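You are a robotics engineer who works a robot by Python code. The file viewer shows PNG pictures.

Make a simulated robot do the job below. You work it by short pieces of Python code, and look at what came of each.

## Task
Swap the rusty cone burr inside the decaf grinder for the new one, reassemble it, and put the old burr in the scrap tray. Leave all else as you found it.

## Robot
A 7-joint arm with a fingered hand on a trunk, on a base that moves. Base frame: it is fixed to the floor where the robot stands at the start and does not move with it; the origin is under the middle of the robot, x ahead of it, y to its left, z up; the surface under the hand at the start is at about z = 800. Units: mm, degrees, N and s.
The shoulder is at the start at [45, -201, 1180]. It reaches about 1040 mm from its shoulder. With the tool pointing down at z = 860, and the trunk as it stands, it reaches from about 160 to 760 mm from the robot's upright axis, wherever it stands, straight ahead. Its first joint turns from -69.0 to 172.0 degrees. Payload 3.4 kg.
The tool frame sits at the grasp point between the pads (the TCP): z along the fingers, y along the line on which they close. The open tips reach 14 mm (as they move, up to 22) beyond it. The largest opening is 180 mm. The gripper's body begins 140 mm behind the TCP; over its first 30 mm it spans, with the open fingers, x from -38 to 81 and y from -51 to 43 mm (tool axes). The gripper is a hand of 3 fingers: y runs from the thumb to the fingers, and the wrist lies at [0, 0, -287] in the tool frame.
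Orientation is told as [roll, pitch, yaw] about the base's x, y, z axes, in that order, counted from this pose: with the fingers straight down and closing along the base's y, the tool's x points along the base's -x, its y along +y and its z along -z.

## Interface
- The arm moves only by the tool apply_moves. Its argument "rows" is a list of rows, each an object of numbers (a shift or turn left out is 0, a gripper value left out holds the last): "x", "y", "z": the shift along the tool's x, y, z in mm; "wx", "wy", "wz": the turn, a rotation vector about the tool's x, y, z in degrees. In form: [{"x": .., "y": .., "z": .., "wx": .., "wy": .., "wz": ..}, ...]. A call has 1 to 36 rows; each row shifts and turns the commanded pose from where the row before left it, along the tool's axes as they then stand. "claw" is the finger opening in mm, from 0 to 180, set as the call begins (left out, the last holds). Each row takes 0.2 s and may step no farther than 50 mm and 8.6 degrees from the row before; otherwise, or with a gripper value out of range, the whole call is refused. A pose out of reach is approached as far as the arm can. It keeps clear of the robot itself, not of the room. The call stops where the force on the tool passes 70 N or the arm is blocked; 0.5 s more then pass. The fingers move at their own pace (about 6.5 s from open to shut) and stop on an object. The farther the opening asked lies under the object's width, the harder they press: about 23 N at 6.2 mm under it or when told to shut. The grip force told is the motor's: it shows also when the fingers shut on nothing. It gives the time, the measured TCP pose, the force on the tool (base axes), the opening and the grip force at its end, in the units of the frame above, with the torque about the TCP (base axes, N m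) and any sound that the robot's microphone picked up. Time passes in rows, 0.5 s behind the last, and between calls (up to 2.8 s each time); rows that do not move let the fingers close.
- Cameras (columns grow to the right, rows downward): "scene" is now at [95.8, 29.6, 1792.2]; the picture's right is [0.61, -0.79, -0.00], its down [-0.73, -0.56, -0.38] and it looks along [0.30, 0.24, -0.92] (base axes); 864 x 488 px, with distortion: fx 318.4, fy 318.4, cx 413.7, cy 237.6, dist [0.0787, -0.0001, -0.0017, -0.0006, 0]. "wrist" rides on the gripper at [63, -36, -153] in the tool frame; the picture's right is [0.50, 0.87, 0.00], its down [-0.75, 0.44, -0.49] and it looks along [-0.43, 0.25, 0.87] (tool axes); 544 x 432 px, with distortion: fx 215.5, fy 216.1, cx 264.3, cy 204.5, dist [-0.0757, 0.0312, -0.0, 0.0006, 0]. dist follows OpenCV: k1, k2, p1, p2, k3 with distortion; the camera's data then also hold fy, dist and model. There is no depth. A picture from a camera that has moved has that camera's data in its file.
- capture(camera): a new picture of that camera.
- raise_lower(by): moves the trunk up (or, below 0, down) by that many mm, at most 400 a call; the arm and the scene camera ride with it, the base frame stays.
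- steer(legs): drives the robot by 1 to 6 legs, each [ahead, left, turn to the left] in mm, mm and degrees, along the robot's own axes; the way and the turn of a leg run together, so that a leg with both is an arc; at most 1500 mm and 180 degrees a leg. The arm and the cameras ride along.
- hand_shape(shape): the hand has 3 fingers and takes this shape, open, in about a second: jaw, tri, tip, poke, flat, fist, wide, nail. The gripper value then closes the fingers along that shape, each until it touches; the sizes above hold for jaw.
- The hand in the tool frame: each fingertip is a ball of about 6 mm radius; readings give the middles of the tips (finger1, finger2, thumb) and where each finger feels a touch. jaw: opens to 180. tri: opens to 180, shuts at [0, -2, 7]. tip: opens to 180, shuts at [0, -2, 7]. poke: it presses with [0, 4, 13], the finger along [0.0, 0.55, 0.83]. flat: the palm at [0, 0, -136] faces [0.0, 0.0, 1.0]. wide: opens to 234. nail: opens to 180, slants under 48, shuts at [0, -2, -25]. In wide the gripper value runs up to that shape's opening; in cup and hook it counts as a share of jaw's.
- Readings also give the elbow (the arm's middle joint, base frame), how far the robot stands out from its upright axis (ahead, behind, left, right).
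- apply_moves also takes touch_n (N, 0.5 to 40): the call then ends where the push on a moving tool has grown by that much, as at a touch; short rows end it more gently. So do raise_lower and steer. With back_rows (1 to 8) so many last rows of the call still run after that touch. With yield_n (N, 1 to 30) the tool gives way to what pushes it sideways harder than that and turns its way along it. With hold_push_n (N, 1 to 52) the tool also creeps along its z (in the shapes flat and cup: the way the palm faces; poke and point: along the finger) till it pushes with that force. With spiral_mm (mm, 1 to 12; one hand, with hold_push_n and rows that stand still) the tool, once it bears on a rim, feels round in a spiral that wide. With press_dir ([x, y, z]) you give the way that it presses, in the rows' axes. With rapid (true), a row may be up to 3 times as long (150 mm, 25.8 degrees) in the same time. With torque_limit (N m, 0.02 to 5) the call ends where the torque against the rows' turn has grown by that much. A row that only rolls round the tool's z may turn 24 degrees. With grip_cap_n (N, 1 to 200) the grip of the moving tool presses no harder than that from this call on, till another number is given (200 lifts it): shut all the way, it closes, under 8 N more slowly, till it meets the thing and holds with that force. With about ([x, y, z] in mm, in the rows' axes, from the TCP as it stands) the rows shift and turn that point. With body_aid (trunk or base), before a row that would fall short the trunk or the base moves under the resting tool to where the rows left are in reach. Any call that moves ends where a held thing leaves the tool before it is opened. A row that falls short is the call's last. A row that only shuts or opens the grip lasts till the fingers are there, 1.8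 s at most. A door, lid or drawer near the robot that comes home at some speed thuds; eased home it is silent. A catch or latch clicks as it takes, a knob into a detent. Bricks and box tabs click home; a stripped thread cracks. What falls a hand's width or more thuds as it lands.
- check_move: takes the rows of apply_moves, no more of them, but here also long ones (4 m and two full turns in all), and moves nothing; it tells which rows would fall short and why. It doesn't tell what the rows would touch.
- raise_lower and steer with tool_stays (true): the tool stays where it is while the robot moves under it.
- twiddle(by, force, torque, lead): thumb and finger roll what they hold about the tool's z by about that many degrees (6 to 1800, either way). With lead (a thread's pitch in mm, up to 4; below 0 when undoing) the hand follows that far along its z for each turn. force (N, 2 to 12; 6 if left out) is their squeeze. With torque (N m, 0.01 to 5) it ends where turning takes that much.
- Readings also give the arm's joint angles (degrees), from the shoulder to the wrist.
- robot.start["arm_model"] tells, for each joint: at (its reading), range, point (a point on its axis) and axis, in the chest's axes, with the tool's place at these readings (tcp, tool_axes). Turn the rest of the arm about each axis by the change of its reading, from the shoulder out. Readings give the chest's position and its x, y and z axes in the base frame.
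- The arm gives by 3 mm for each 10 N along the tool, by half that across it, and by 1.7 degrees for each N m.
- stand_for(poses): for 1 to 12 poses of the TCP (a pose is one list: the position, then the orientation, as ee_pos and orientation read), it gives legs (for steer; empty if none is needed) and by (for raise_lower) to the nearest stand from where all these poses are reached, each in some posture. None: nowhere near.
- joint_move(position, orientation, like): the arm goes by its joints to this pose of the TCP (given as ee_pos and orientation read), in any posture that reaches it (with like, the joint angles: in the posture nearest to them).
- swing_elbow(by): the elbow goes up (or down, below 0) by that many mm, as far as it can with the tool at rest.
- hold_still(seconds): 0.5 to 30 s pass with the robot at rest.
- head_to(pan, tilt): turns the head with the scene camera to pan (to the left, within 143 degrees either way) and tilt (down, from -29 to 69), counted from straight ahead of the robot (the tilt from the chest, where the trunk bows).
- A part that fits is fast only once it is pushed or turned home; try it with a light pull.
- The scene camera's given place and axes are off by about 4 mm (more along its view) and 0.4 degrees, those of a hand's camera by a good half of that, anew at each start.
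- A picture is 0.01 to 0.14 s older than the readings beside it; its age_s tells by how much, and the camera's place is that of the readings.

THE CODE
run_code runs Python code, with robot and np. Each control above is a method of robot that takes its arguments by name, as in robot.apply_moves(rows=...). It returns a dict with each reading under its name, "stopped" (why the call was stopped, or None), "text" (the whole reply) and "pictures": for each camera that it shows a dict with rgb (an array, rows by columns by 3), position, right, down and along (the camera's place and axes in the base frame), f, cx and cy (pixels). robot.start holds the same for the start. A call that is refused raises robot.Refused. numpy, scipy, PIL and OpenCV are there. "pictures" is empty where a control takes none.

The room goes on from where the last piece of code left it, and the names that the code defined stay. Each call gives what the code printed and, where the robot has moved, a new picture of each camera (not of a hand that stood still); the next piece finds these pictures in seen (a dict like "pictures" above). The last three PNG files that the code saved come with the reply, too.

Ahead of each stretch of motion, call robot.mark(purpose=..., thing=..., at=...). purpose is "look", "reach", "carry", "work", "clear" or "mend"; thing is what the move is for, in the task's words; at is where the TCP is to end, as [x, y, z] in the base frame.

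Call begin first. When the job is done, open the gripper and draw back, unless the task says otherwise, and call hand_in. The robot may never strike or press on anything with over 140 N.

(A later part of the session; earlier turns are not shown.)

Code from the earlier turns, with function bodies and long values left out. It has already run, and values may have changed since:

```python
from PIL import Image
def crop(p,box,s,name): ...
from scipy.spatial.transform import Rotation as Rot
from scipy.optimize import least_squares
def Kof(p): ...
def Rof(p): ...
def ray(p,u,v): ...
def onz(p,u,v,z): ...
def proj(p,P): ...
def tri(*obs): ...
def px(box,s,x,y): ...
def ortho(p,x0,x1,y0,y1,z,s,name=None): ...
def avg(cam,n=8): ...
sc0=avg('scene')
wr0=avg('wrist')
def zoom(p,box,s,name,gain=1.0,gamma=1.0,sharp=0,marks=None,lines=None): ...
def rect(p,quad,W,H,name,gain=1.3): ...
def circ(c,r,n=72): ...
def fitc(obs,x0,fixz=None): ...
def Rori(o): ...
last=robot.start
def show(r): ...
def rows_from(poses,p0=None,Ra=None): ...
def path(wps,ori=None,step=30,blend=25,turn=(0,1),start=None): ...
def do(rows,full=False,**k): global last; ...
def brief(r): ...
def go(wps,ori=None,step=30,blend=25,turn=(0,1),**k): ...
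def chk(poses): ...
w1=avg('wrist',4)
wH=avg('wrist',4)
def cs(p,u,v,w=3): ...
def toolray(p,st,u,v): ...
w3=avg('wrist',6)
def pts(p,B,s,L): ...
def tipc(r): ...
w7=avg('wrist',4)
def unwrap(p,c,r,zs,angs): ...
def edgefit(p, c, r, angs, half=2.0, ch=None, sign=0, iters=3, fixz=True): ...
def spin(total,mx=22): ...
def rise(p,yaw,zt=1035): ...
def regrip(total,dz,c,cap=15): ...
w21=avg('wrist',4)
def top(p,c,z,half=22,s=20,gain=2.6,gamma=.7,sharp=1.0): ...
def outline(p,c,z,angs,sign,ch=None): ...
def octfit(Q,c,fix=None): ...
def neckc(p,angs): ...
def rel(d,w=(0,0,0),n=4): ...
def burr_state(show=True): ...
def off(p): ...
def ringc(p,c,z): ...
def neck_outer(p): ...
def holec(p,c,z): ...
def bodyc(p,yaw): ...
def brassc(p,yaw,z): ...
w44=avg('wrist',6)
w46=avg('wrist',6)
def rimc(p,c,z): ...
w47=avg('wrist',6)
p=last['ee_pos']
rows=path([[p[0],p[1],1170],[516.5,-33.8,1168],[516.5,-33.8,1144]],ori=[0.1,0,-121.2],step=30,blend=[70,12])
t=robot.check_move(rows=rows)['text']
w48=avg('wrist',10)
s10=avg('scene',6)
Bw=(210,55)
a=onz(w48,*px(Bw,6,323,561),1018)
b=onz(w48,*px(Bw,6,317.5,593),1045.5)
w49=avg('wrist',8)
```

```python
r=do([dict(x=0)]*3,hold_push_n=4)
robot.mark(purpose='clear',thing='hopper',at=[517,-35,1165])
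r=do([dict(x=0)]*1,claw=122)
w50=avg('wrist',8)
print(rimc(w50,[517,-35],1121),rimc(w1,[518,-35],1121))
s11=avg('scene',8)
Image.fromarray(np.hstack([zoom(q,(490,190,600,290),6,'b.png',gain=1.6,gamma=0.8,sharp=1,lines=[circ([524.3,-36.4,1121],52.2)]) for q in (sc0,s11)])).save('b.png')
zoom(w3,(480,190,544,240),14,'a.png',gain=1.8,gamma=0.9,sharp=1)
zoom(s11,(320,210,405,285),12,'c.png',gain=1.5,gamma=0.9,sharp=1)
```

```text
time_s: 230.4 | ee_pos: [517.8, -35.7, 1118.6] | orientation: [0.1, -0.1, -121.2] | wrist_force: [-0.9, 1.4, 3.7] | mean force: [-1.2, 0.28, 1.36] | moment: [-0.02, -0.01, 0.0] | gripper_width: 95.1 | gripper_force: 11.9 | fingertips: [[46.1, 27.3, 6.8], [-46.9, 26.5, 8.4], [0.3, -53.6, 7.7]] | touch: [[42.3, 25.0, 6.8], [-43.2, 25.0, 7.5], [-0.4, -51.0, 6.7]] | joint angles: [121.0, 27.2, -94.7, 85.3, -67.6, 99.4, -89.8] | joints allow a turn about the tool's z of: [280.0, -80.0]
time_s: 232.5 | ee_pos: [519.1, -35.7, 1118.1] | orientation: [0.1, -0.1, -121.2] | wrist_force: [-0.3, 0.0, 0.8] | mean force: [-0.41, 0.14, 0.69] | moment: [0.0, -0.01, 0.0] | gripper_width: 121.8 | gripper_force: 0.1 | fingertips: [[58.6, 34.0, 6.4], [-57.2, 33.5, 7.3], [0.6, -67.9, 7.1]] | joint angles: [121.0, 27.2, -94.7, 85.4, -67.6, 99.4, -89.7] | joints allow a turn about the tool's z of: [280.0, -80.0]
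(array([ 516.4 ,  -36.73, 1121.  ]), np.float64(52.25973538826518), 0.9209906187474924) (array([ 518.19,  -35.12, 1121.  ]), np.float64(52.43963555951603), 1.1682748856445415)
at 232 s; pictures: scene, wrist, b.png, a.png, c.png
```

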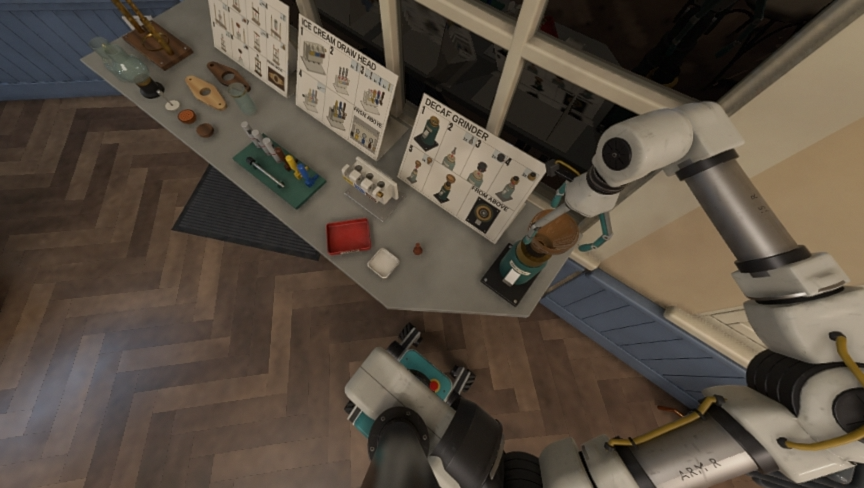

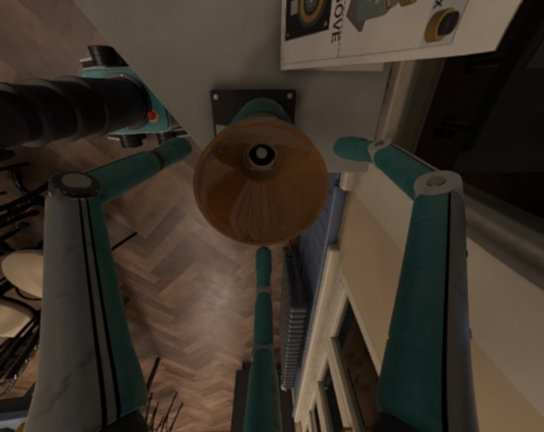

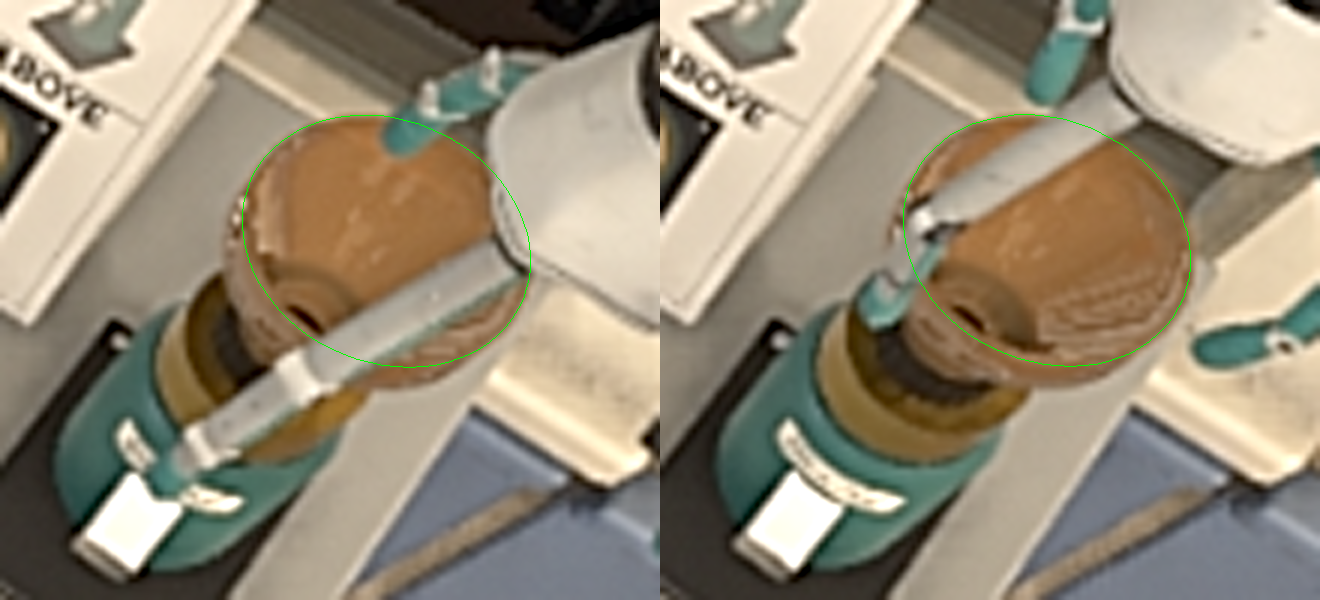

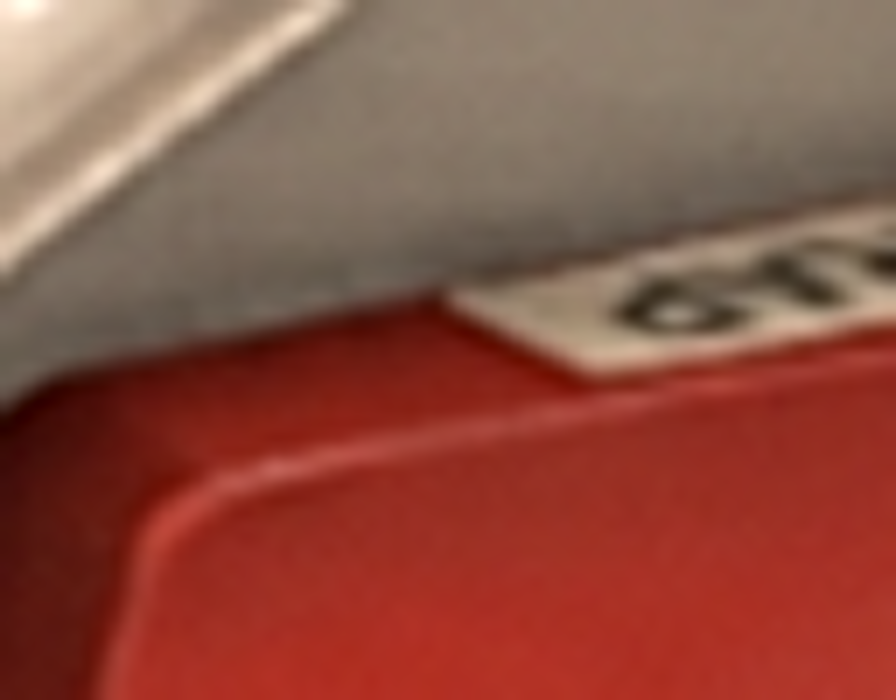

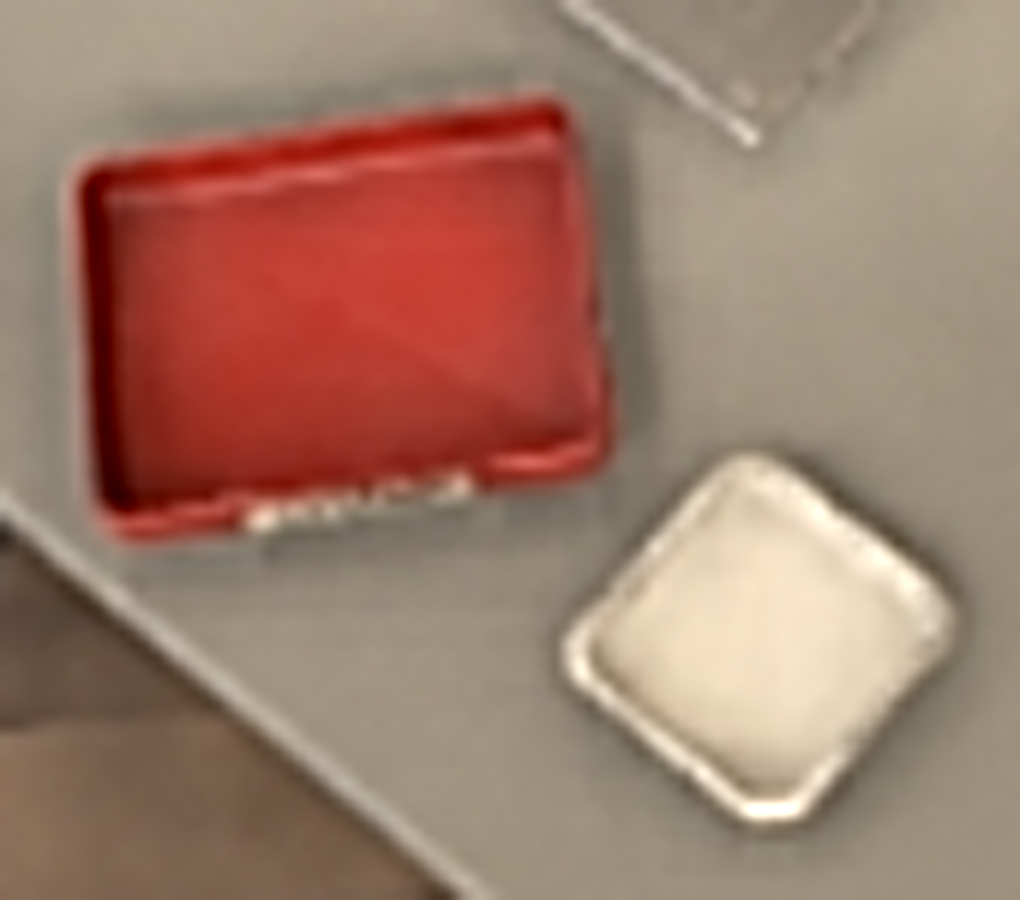

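```python
for q in [(80,165),(570,95),(610,445),(100,520)]: print(onz(s11,*px((320,210),12,*q),828))
base=[[517,-35,1165,0,0,-121],[380,249,1100,0,0,-121],[380,249,849,0,0,-121],[380,249,900,0,0,-121]]
for tgt in ([278,453,0,0],[285,430,0,0],[278,445,10,0],[278,445,15,0]):
    print(tgt);chk(base+[[tgt[0],tgt[1],900,tgt[2],tgt[3],-121],[tgt[0],tgt[1],851,tgt[2],tgt[3],-121]])
print(robot.stand_for(poses=[[280,445,851,0,0,-121],[280,445,900,0,0,-121],[380,249,849,0,0,-121]])['text'])
print(last['text'])
```

```text
[271.26 541.18 828.  ]
[370.53 448.3  828.  ]
[297.49 370.83 828.  ]
[198.38 464.37 828.  ]
[278, 453, 0, 0]
would fall short: row 5, 6 (row 5: joint 2 at its end (1 is at the shoulder); short by 135.0 mm and 0.0 degrees; no clear posture reaches the last pose from here; it does with the base 0.0 mm ahead and 200.0 to the left; it does with the tool turned by [29.0, 7.0, 0.0] degrees about the base axes; with body_aid the robot looks for a place from which the rows are in reach)
fingertips at the last pose, as now bent (base frame): [[335.0, 486.0, 842.0], [275.0, 386.0, 841.0], [217.0, 488.0, 842.0]]
[285, 430, 0, 0]
would fall short: row 5, 6 (row 5: joint 2 at its end (1 is at the shoulder); short by 111.0 mm and 0.0 degrees; no clear posture reaches the last pose from here; it does with the base 0.0 mm ahead and 100.0 to the left; it does with the tool turned by [29.0, 7.0, 0.0] degrees about the base axes; with body_aid the robot looks for a place from which the rows are in reach)
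fingertips at the last pose, as now bent (base frame): [[342.0, 463.0, 842.0], [282.0, 363.0, 841.0], [224.0, 465.0, 842.0]]
[278, 445, 10, 0]
would fall short: row 5, 6 (row 5: joint 2 at its end (1 is at the shoulder); short by 140.0 mm and 6.0 degrees; no clear posture reaches the last pose from here; it does with the base 0.0 mm ahead and 200.0 to the left; it does with the tool turned by [29.0, 7.0, 4.0] degrees about the base axes; with body_aid the robot looks for a place from which the rows are in reach)
fingertips at the last pose, as now bent (base frame): [[335.0, 477.0, 848.0], [276.0, 378.0, 847.0], [219.0, 479.0, 831.0]]
[278, 445, 15, 0]
would fall short: row 5, 6 (row 5: joint 2 at its end (1 is at the shoulder); short by 145.0 mm and 10.0 degrees; no clear posture reaches the last pose from here; it does with the base 0.0 mm ahead and 200.0 to the left; with body_aid the robot looks for a place from which the rows are in reach)
fingertips at the last pose, as now bent (base frame): [[335.0, 477.0, 852.0], [276.0, 378.0, 850.0], [221.0, 478.0, 825.0]]
legs: [[0.0, 150.0, 0.0]]
by: 0.0
time_s: 232.5
ee_pos: [519.1, -35.7, 1118.1]
orientation: [0.1, -0.1, -121.2]
wrist_force: [-0.3, 0.0, 0.8]
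mean force: [-0.41, 0.14, 0.69]
moment: [0.0, -0.01, 0.0]
gripper_width: 121.8
gripper_force: 0.1
shape: jaw
fingertips: [[58.6, 34.0, 6.4], [-57.2, 33.5, 7.3], [0.6, -67.9, 7.1]]
joint angles: [121.0, 27.2, -94.7, 85.4, -67.6, 99.4, -89.7]
elbow: [363.8, -346.7, 1340.4]
joints allow a turn about the tool's z of: [280.0, -80.0]
trunk travel left (down, up): [-290.0, 252.0]
robot x, y, heading: [1.9, 0.2, -0.1]
stands out: [626.0, 256.0, 239.0, 426.0]
chest position: [28.8, -4.5, 1183.1]
chest axes: [[0.9964, 0.0002, -0.0845], [0.0, 1.0, 0.0031], [0.0845, -0.003, 0.9964]]
head pan, tilt: [37.7, 67.4]
at 232 s; pictures: scene, wrist
```

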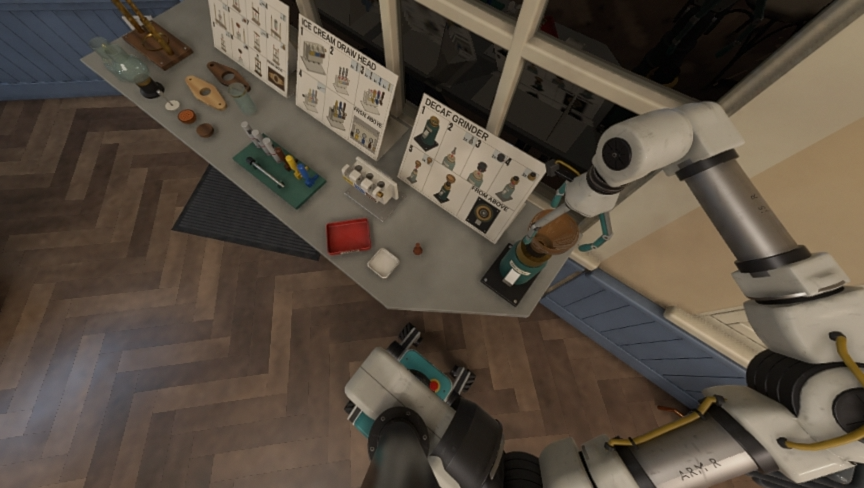

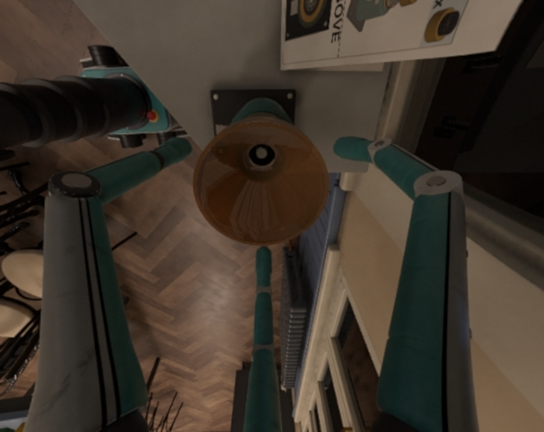

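```python
for q in [(408,325),(420,335),(470,372),(350,415)]: print(q,onz(s11,*q,70))
print('wheel tri',tri((sc0,462,380),(wr0,270,38)))
ims=[zoom(p,(0,0,544,432),1.3,'a.png',gain=2.2,gamma=0.75) for p in (w21,w46,w7,w3)]
Image.fromarray(np.vstack([np.hstack(ims[:2]),np.hstack(ims[2:])])).save('a.png')
zoom(s11,(150,150,560,488),3,'b.png',gain=1.8,gamma=0.8,sharp=.5)
def rot(p,a):
    a=np.radians(-a);return [p[0]*np.cos(a)-p[1]*np.sin(a),p[0]*np.sin(a)+p[1]*np.cos(a)]
for a in (18,22,25):
    t=rot([279,455],a);print(a,t);chk(base+[[t[0],t[1],900,0,0,-121],[t[0],t[1],850,0,0,-121],[t[0],t[1],1000,0,0,-121]])
```

```text
(408, 325) [244.33 194.13  70.  ]
(420, 335) [243.13 114.22  70.  ]
(470, 372) [ 256.98 -184.53   70.  ]
(350, 415) [-236.95  160.06   70.  ]
wheel tri (array([ 207.65, -180.45,   23.14]), [2.0, 2.0])
18 [np.float64(405.9475004869489), np.float64(346.51497348368457)]
would fall short: row 5, 6, 7 (row 5: joint 2 at its end (1 is at the shoulder); short by 11.0 mm and 0.0 degrees; another posture of the arm reaches the last pose; with body_aid the robot looks for a place from which the rows are in reach)
fingertips at the last pose, as now bent (base frame): [[463.0, 380.0, 992.0], [403.0, 280.0, 990.0], [345.0, 382.0, 991.0]]
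22 [np.float64(429.13029542837364), np.float64(317.3534142648488)]
every row is in reach
fingertips at the last pose, as now bent (base frame): [[486.0, 350.0, 992.0], [427.0, 251.0, 990.0], [369.0, 353.0, 991.0]]
25 [np.float64(445.1511816752436), np.float64(294.4595480760206)]
every row is in reach
fingertips at the last pose, as now bent (base frame): [[502.0, 327.0, 992.0], [443.0, 228.0, 991.0], [385.0, 330.0, 991.0]]
at 232 s; pictures: scene, wrist, a.png, b.png
```

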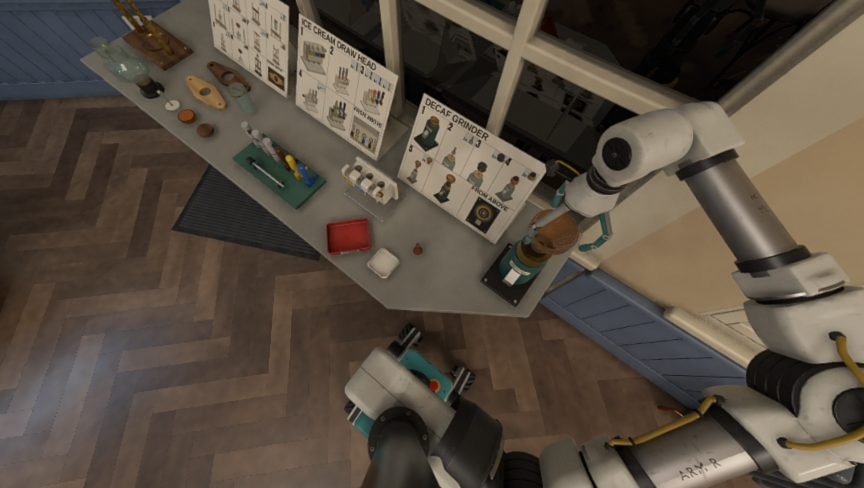

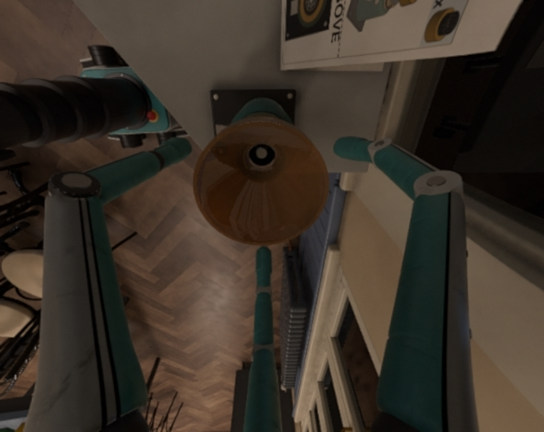

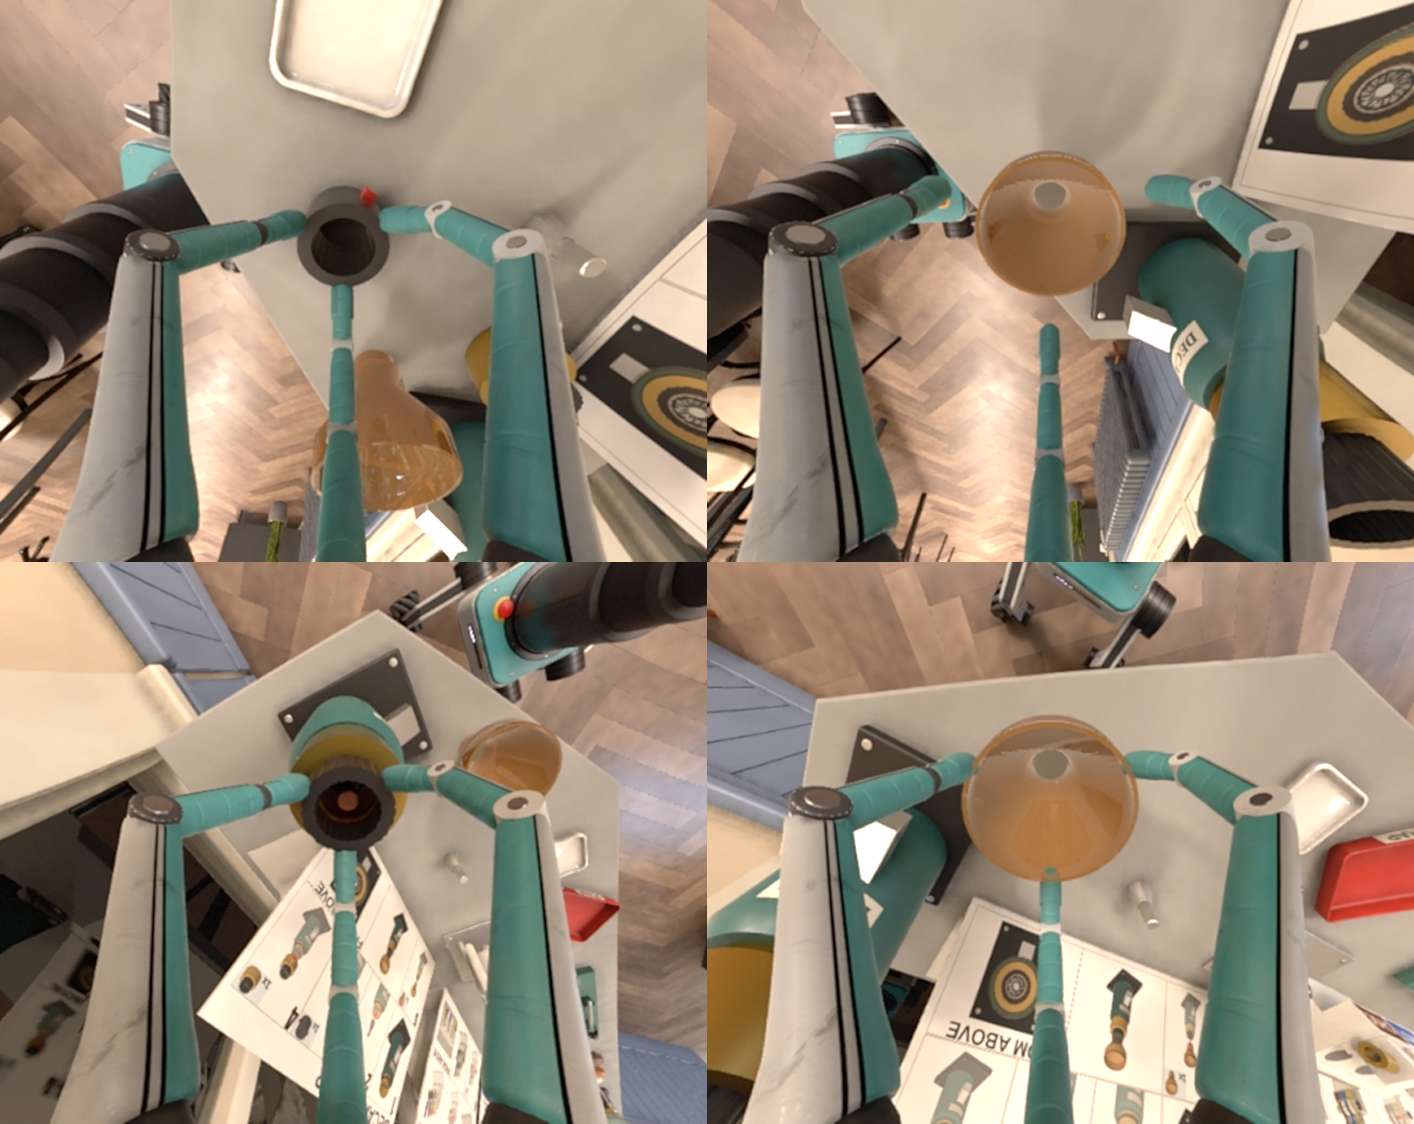

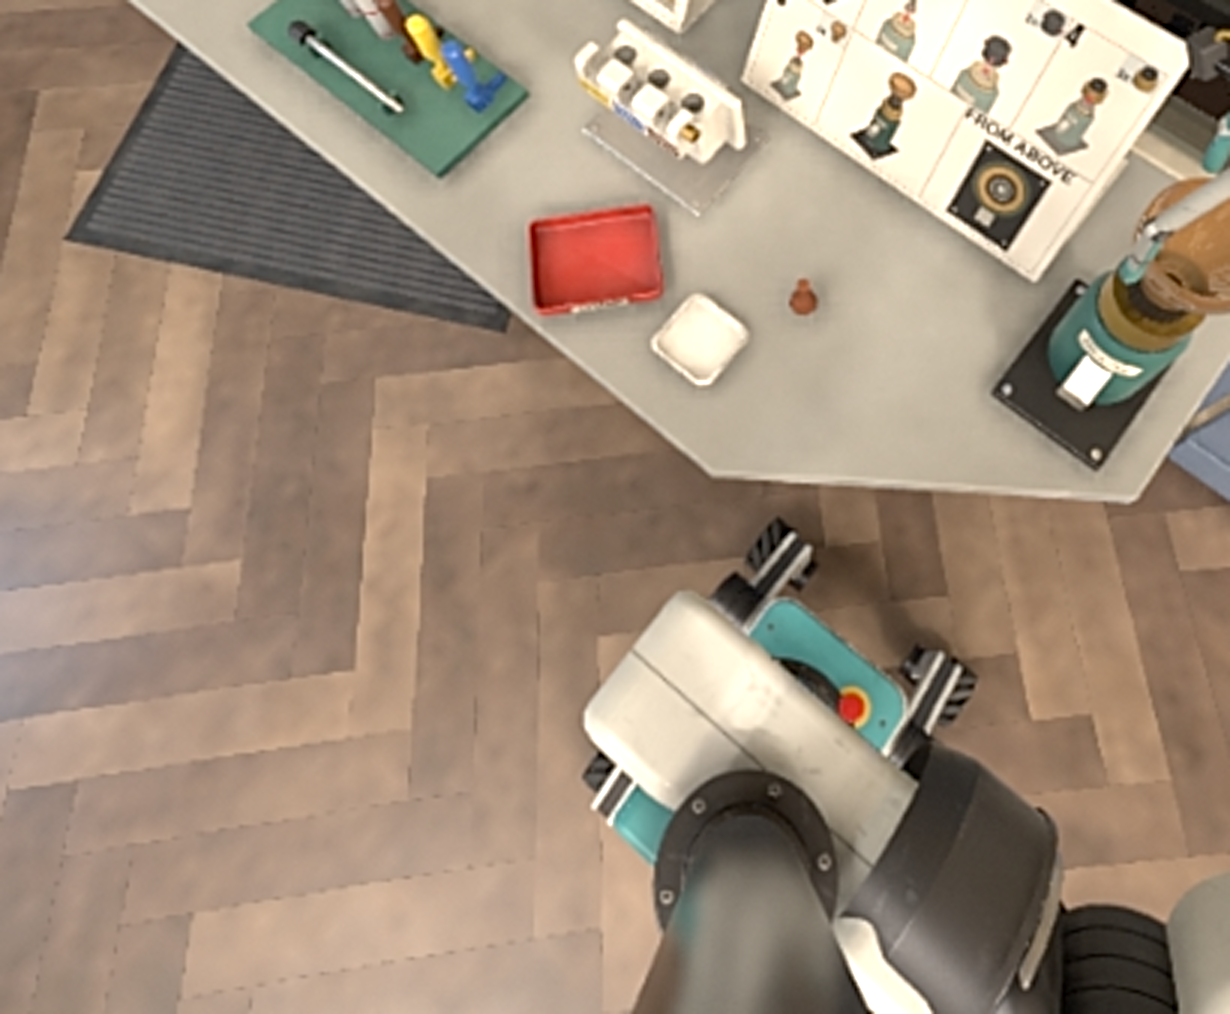

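```python
M=robot.start['arm_model']
def fk(q,st=None):
    st=st or last;P=np.array(M['point']+[M['tcp']],float);A_=np.array(M['axis'],float)
    for i in range(7):
        R=Rot.from_rotvec(A_[i]/np.linalg.norm(A_[i])*np.radians(q[i]-M['at'][i])).as_matrix()
        P[i+1:]=(P[i+1:]-P[i])@R.T+P[i];A_[i+1:]=A_[i+1:]@R.T
    return P@np.array(st['chest axes'])+st['chest position']
H=np.vstack([circ([517,-35,1121],r_) for r_ in (52,30,1)]+[circ([517,-35,1098],52)])
for q in ([99.1,-10.6,-101.2,81.5,-84.1,78.9,-88.7],[103.1,-6.8,-103.8,100.3,-84.6,74.3,-59.7],last['joint angles']):
    P=fk(q);S=np.vstack([np.linspace(P[i],P[i+1],15) for i in range(1,6)])
    print(P.round(0)[[3,4,5,7]].tolist(),np.linalg.norm(S[:,None]-H[None],axis=2).min())
```

```text
[[416.0, -100.0, 1205.0], [446.0, 13.0, 1186.0], [375.0, 249.0, 1139.0], [377.0, 248.0, 852.0]] 73.26618742299932
[[420.0, -125.0, 1230.0], [422.0, -10.0, 1202.0], [297.0, 196.0, 1135.0], [299.0, 195.0, 848.0]] 93.4162768455827
[[365.0, -349.0, 1338.0], [448.0, -270.0, 1369.0], [513.0, -31.0, 1407.0], [514.0, -33.0, 1120.0]] 230.8559294919872
at 232 s; pictures: none, as the robot has not moved
```

```python
def ik(t,j3):
    def f(x):
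        P=fk([x[0],x[1],j3,x[2],x[3],x[4],0]);d=P[7]-P[6];return np.r_[P[7]-t,d[:2]]
    r_=least_squares(f,[100,5,95,-82,80]);x=r_.x;return [x[0],x[1],j3,x[2],x[3],x[4],0],r_.cost
for dx,dy in ((0,0),(-30,190),(-60,190),(-60,220),(-100,200)):
    out=[]
    for t in ([380,249,849],[279,455,850]):
        for j3 in (-92,-102,-112):
            q,cst=ik(np.array(t)-[dx,dy,0],j3);P=fk(q)+[dx,dy,0];S=np.vstack([np.linspace(P[i],P[i+1],15) for i in range(1,6)])
            out.append((round(q[1]),round(np.linalg.norm(S[:,None]-H[None],axis=2).min())))
    print(dx,dy,out)
dx,dy=-60,200
chk([[517,-35,1165,0,0,-121],[380-dx,249-dy,1000,0,0,-121],[380-dx,249-dy,849,0,0,-121],[380-dx,249-dy,910,0,0,-121],[279-dx,455-dy,910,0,0,-121],[279-dx,455-dy,850,0,0,-121],[279-dx,455-dy,1020,0,0,-121]])
```

```text
0 0 [(-10, 36), (-11, 73), (-13, 115), (-46, 217), (-47, 224), (-48, 239)]
-30 190 [(19, 51), (18, 77), (16, 114), (-14, 152), (-15, 183), (-18, 243)]
-60 190 [(19, 68), (18, 89), (16, 120), (-13, 168), (-14, 194), (-17, 244)]
-60 220 [(24, 74), (23, 92), (20, 120), (-9, 163), (-10, 191), (-13, 244)]
-100 200 [(20, 95), (19, 109), (17, 133), (-11, 193), (-12, 213), (-14, 254)]
every row is in reach
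fingertips at the last pose, as now bent (base frame): [[396.0, 288.0, 1011.0], [336.0, 188.0, 1010.0], [279.0, 290.0, 1011.0]]
at 232 s; pictures: scene, wrist
```

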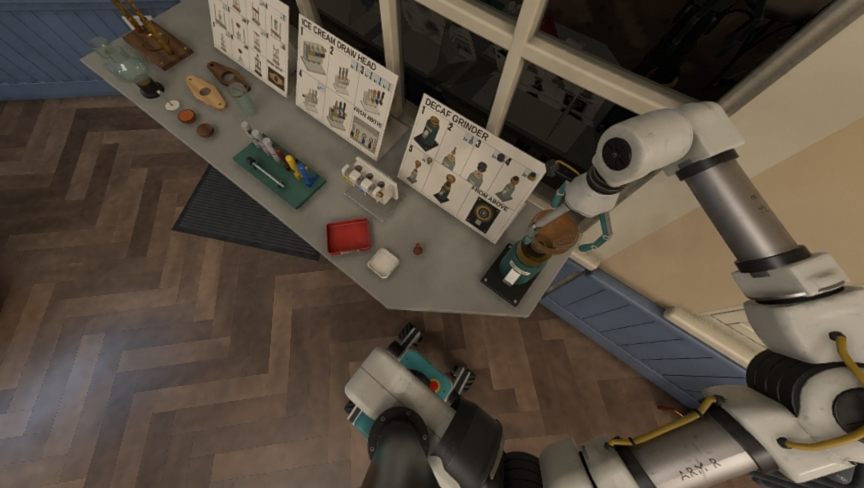

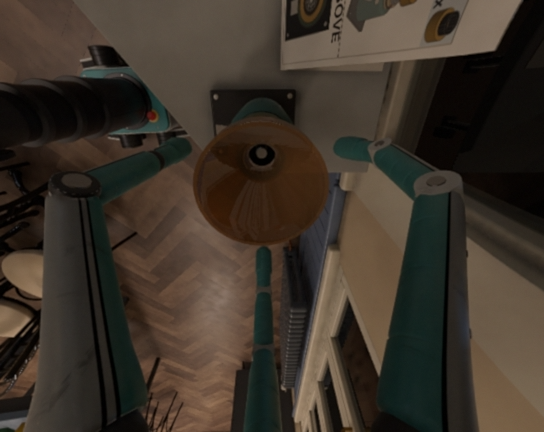

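```python
dx,dy=-160,200
for t in ([380,249,849],[279,455,850]):
    for j3 in (-92,-102):
        q,cst=ik(np.array(t)-[dx,dy,0],j3);P=fk(q)+[dx,dy,0];S=np.vstack([np.linspace(P[i],P[i+1],15) for i in range(1,6)])
        print(np.round(q),P[3].round(),round(np.linalg.norm(S[:,None]-H[None],axis=2).min()))
chk([[518,-35,1160,0,0,-121],[380-dx,249-dy,1000,0,0,-121],[380-dx,249-dy,849,0,0,-121],[380-dx,249-dy,910,0,0,-121],[279-dx,455-dy,910,0,0,-121],[279-dx,455-dy,850,0,0,-121],[279-dx,455-dy,1020,0,0,-121]])
def box(cx,cy):
    Cn=np.array([[cx+a*260,cy+b*240,0] for a,b in ((1,1),(1,-1),(-1,-1),(-1,1),(1,1))],float);return np.vstack([np.linspace(Cn[i],Cn[i+1],10) for i in range(4)])
zoom(w44,(0,100,400,432),3,'a.png',gain=2,gamma=0.8,lines=[box(0,0),box(dx,dy)])
zoom(s11,(150,200,560,488),3,'b.png',gain=1.6,gamma=0.8,lines=[box(0,0),box(dx,dy)]);
```

```text
[ 91.  17. -92.  82. -93.  87.   0.] [ 260.  -87. 1159.] 134
[  98.   17. -102.   82.  -85.   80.    0.] [ 262.  -82. 1198.] 144
[ 91. -10. -92.  70. -93.  87.   0.] [ 256.   99. 1155.] 244
[  98.  -11. -102.   70.  -82.   79.    0.] [ 255.  104. 1199.] 256
every row is in reach
fingertips at the last pose, as now bent (base frame): [[496.0, 288.0, 1012.0], [437.0, 188.0, 1010.0], [379.0, 291.0, 1011.0]]
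at 232 s; pictures: scene, wrist, a.png, b.png
```

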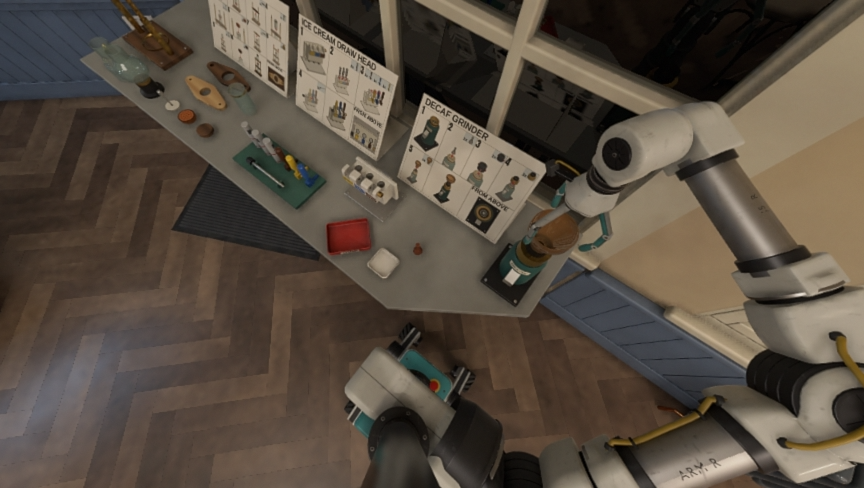

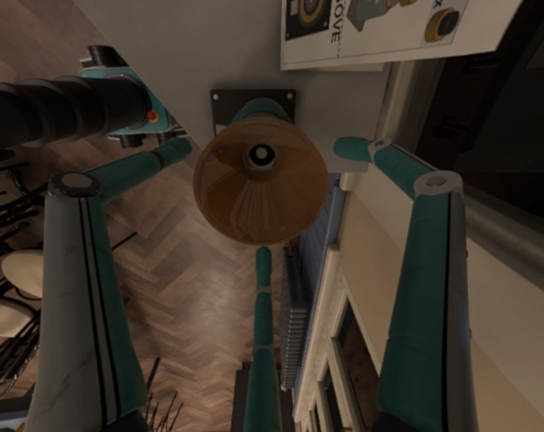

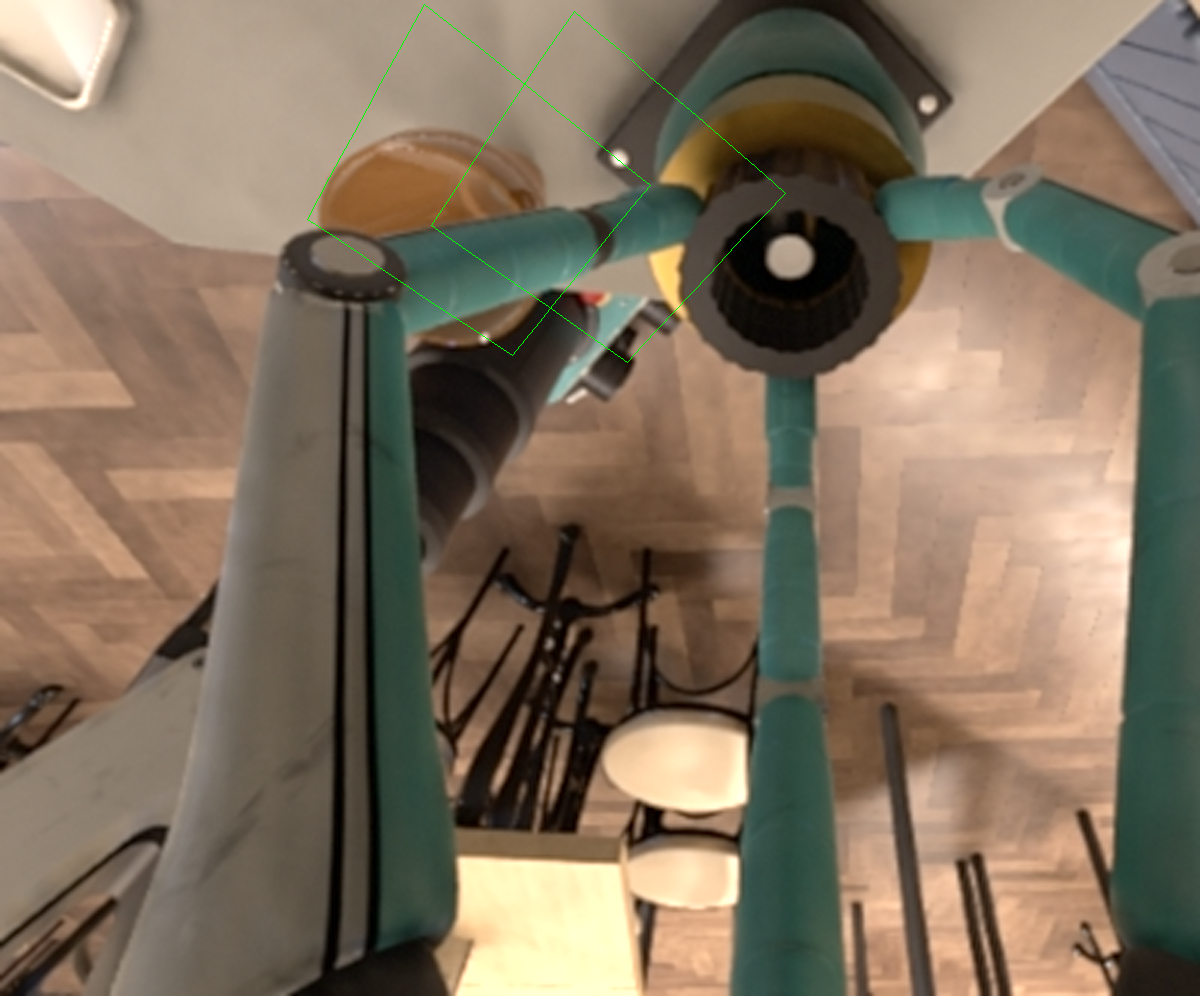

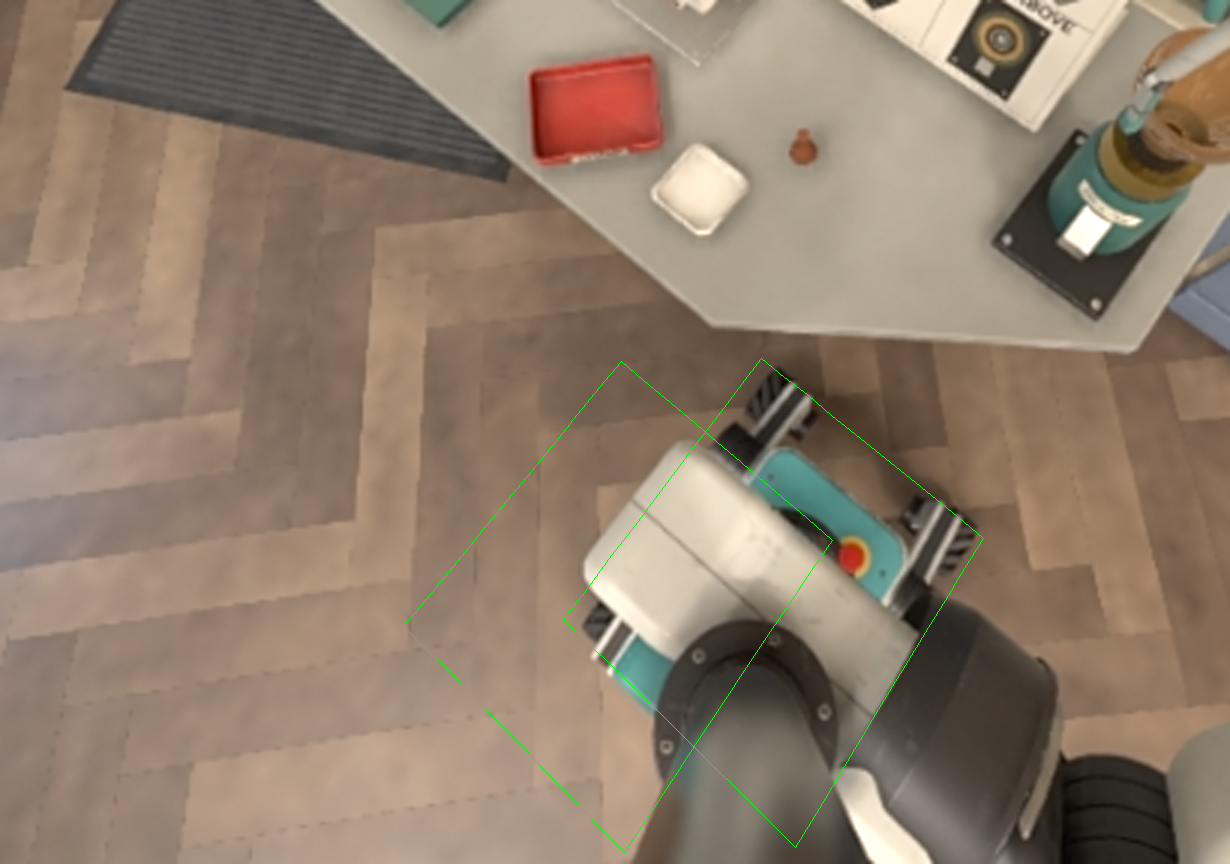

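```python
robot.mark(purpose='clear',thing='hopper',at=[518,-35.5,1168])
r=go([[518,-35.5,1168]],step=18)
assert last['ee_pos'][2]>1160
robot.mark(purpose='reach',thing='old burr',at=[380,249,849])
r=robot.steer(legs=[[-160,200,0]]);last=r;print(r['text'])
```

```text
time_s: 233.9 | ee_pos: [516.7, -36.0, 1166.2] | orientation: [0.1, -0.1, -121.2] | wrist_force: [0.2, 0.4, 0.9] | moment: [0.0, -0.01, 0.01] | gripper_width: 121.9 | gripper_force: 0.1 | fingertips: [[58.6, 34.0, 6.4], [-57.2, 33.5, 7.3], [0.6, -67.9, 7.1]] | joint angles: [123.9, 25.8, -92.7, 81.0, -65.6, 104.0, -91.3] | joints allow a turn about the tool's z of: [280.0, -80.0]
time_s: 236.3
ee_pos: [350.9, 159.4, 1166.6]
orientation: [0.3, -0.1, -120.6]
wrist_force: [0.1, -1.1, 0.0]
moment: [0.02, 0.01, -0.02]
gripper_width: 121.9
gripper_force: 0.1
shape: jaw
fingertips: [[58.6, 34.0, 6.4], [-57.2, 33.5, 7.3], [0.6, -67.9, 7.1]]
joint angles: [124.0, 25.8, -92.7, 81.0, -65.6, 104.0, -91.3]
elbow: [193.5, -144.0, 1358.1]
trunk travel left (down, up): [-290.0, 252.0]
robot x, y, heading: [-165.6, 188.9, 0.6]
stands out: [624.0, 287.0, 269.0, 417.0]
chest position: [-138.0, 187.3, 1183.2]
chest axes: [[0.9964, 0.0115, -0.0845], [-0.0113, 0.9999, 0.003], [0.0846, -0.002, 0.9964]]
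head pan, tilt: [37.7, 67.4]
at 236 s; pictures: scene, wrist
```

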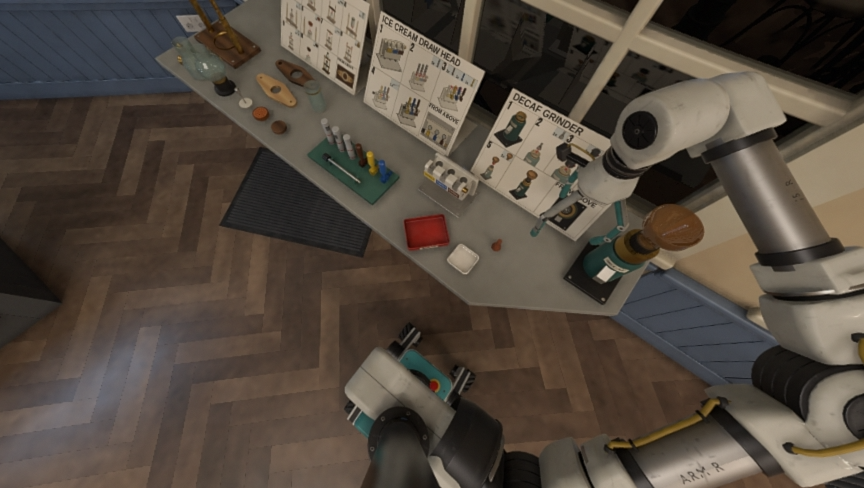

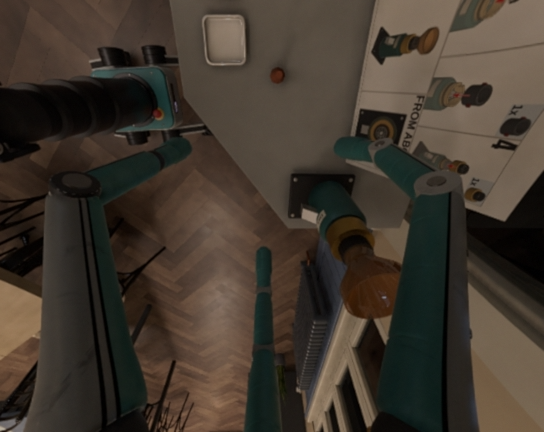

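```python
w51=avg('wrist',6);b=onz(w51,278.3,75.3,858);print(b)
assert np.linalg.norm(b[:2]-[380,248])<12
r=go([[b[0]+1,b[1]+1,1020],[b[0]+1,b[1]+1,884]],ori=[0,0,-120.6],step=30,blend=60,claw=40)
w52=avg('wrist',6)
zoom(w52,(225,125,305,215),10,'a.png',gain=2.2,gamma=.9,sharp=.7)
zoom(w51,(280,160,420,330),6,'b.png',gain=2,gamma=.8,sharp=.7)
P=fk(last['joint angles']);S=np.vstack([np.linspace(P[i],P[i+1],15) for i in range(1,6)]);print(np.linalg.norm(S[:,None]-H[None],axis=2).min())
```

```text
[377.03 246.19 858.  ]
time_s: 239.5 | ee_pos: [376.5, 248.3, 880.9] | orientation: [-0.3, -0.1, -120.6] | wrist_force: [0.1, 0.2, -0.5] | moment: [0.01, -0.01, -0.01] | gripper_width: 39.5 | gripper_force: 0.1 | fingertips: [[23.0, 13.2, 7.5], [-22.5, 12.7, 7.8], [-0.1, -26.4, 6.6]] | joint angles: [102.6, 16.1, -103.3, 82.3, -80.9, 80.1, -84.3] | joints allow a turn about the tool's z of: [260.0, -80.0]
165.10509460241144
at 240 s; pictures: scene, wrist, a.png, b.png
```

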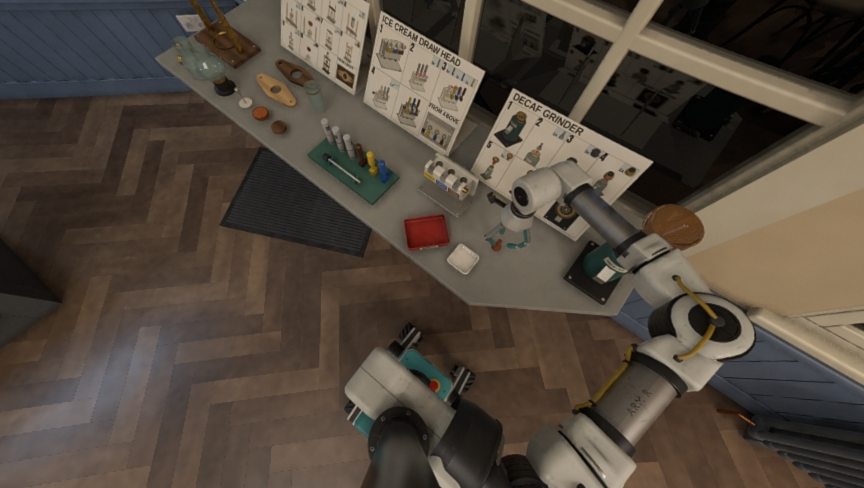

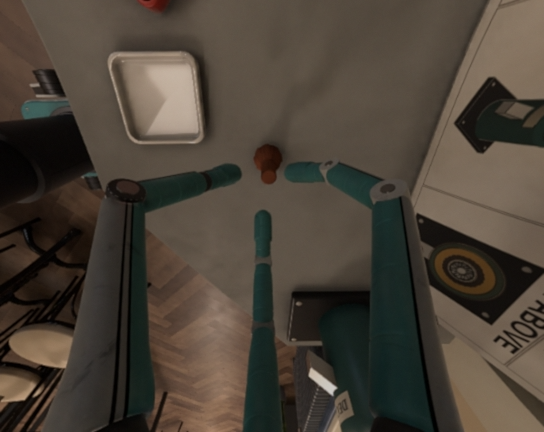

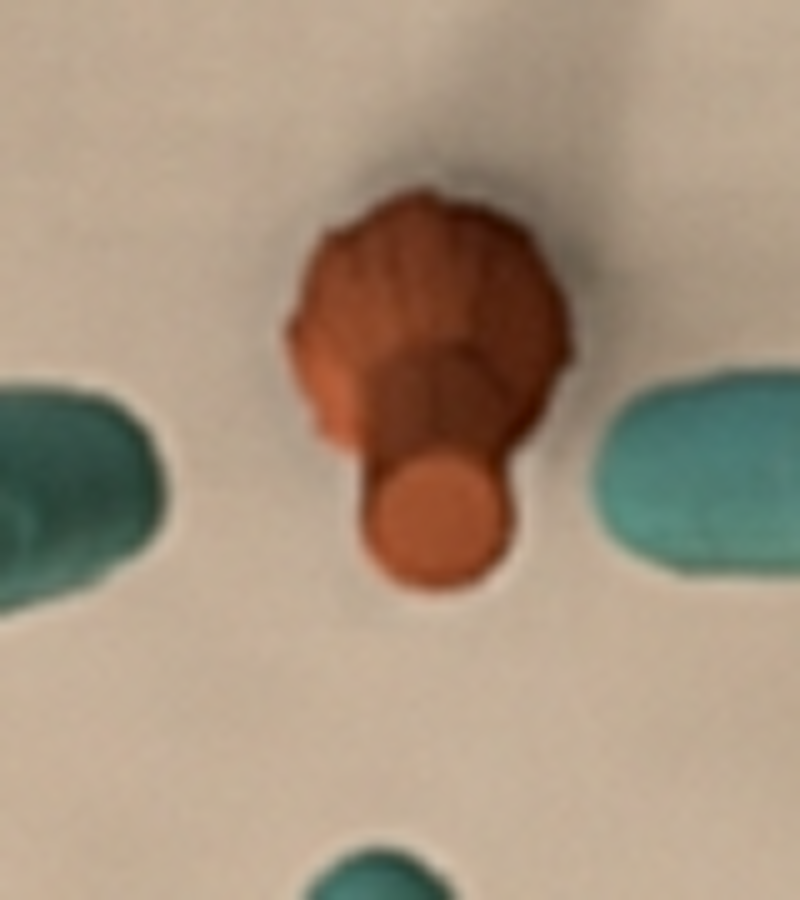

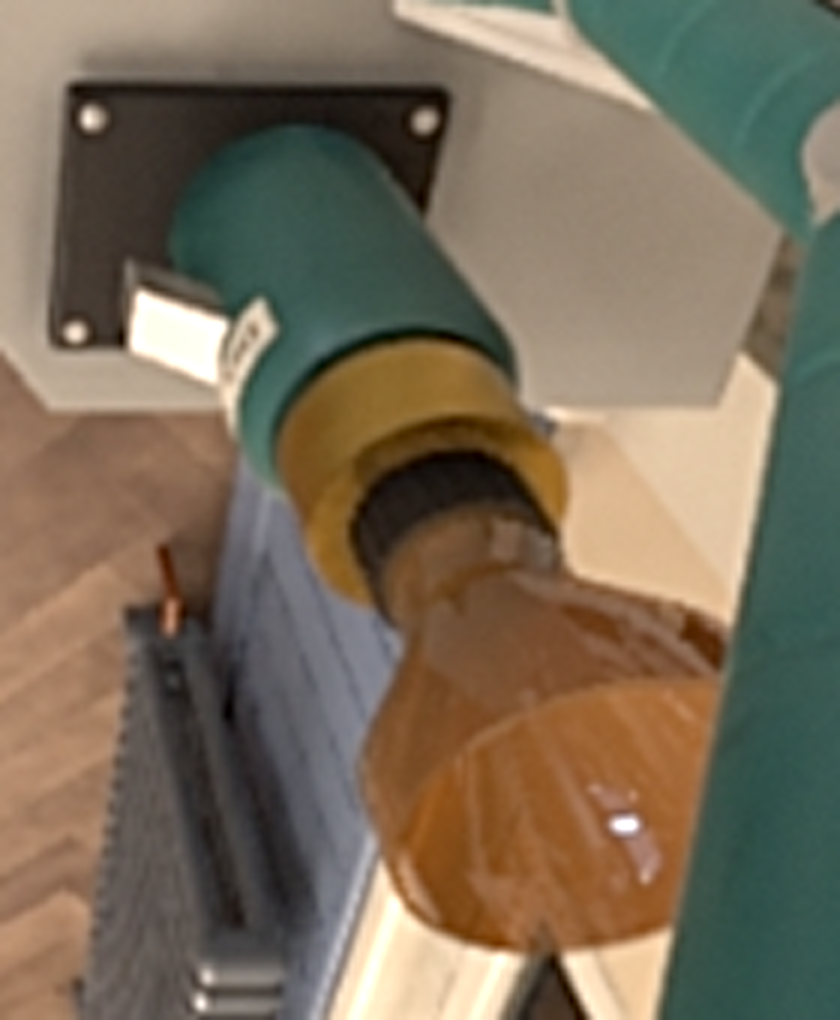

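```python
b=onz(w52,*px((225,125),10,438,523),858);print(b)
p=np.array(last['ee_pos'])
r=do(rel([b[0]-p[0]-0.8,b[1]-p[1]+0.8,849-p[2]-1],n=5),claw=30)
r=do([dict(x=0)]*2,claw=0,grip_cap_n=14)
print(tipc(last));w53=avg('wrist',4)
zoom(w53,(225,125,305,215),10,'a.png',gain=2.2,gamma=.9,sharp=.7)
s12=avg('scene',6)
print('tray',tri((s11,*px((320,210),12,340,306)),(s12,426.5,231)),'draw head top',tri((s11,345,166),(s12,426,162)))
```

```text
[380.7  248.04 858.  ]
time_s: 241.0 | ee_pos: [381.7, 248.0, 849.0] | orientation: [-0.4, -0.1, -120.6] | wrist_force: [0.2, -0.2, 0.2] | moment: [-0.02, -0.02, 0.01] | gripper_width: 30.2 | gripper_force: 0.0 | fingertips: [[19.1, 10.8, 7.0], [-18.0, 11.1, 7.3], [0.2, -20.7, 7.3]] | joint angles: [99.8, 15.6, -104.4, 80.9, -82.8, 78.0, -84.9] | joints allow a turn about the tool's z of: [260.0, -80.0]
time_s: 242.7 | ee_pos: [381.7, 247.9, 848.5] | orientation: [-0.4, -0.1, -120.6] | wrist_force: [-0.2, 0.2, 0.1] | mean force: [-0.01, -0.25, 0.02] | moment: [0.04, -0.02, 0.03] | gripper_width: 11.7 | gripper_force: 9.9 | fingertips: [[9.6, 7.1, 7.4], [-7.6, 5.7, 7.3], [0.0, -11.6, 7.3]] | touch: [[7.1, 4.1, 6.8], [-4.5, 2.3, 7.2], [0.3, -6.4, 7.4]] | joint angles: [99.8, 15.6, -104.5, 81.0, -82.8, 77.9, -84.8] | joints allow a turn about the tool's z of: [260.0, -80.0]
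(array([ 1.57, -0.59]), np.float64(11.119920056785057), array([381.94, 249.57, 841.5 ]))
tray (array([282.97, 454.71, 830.78]), [0.1, 0.1]) draw head top (array([437.36, 579.51, 931.48]), [0.6, 0.6])
at 243 s; pictures: scene, wrist, a.png
```

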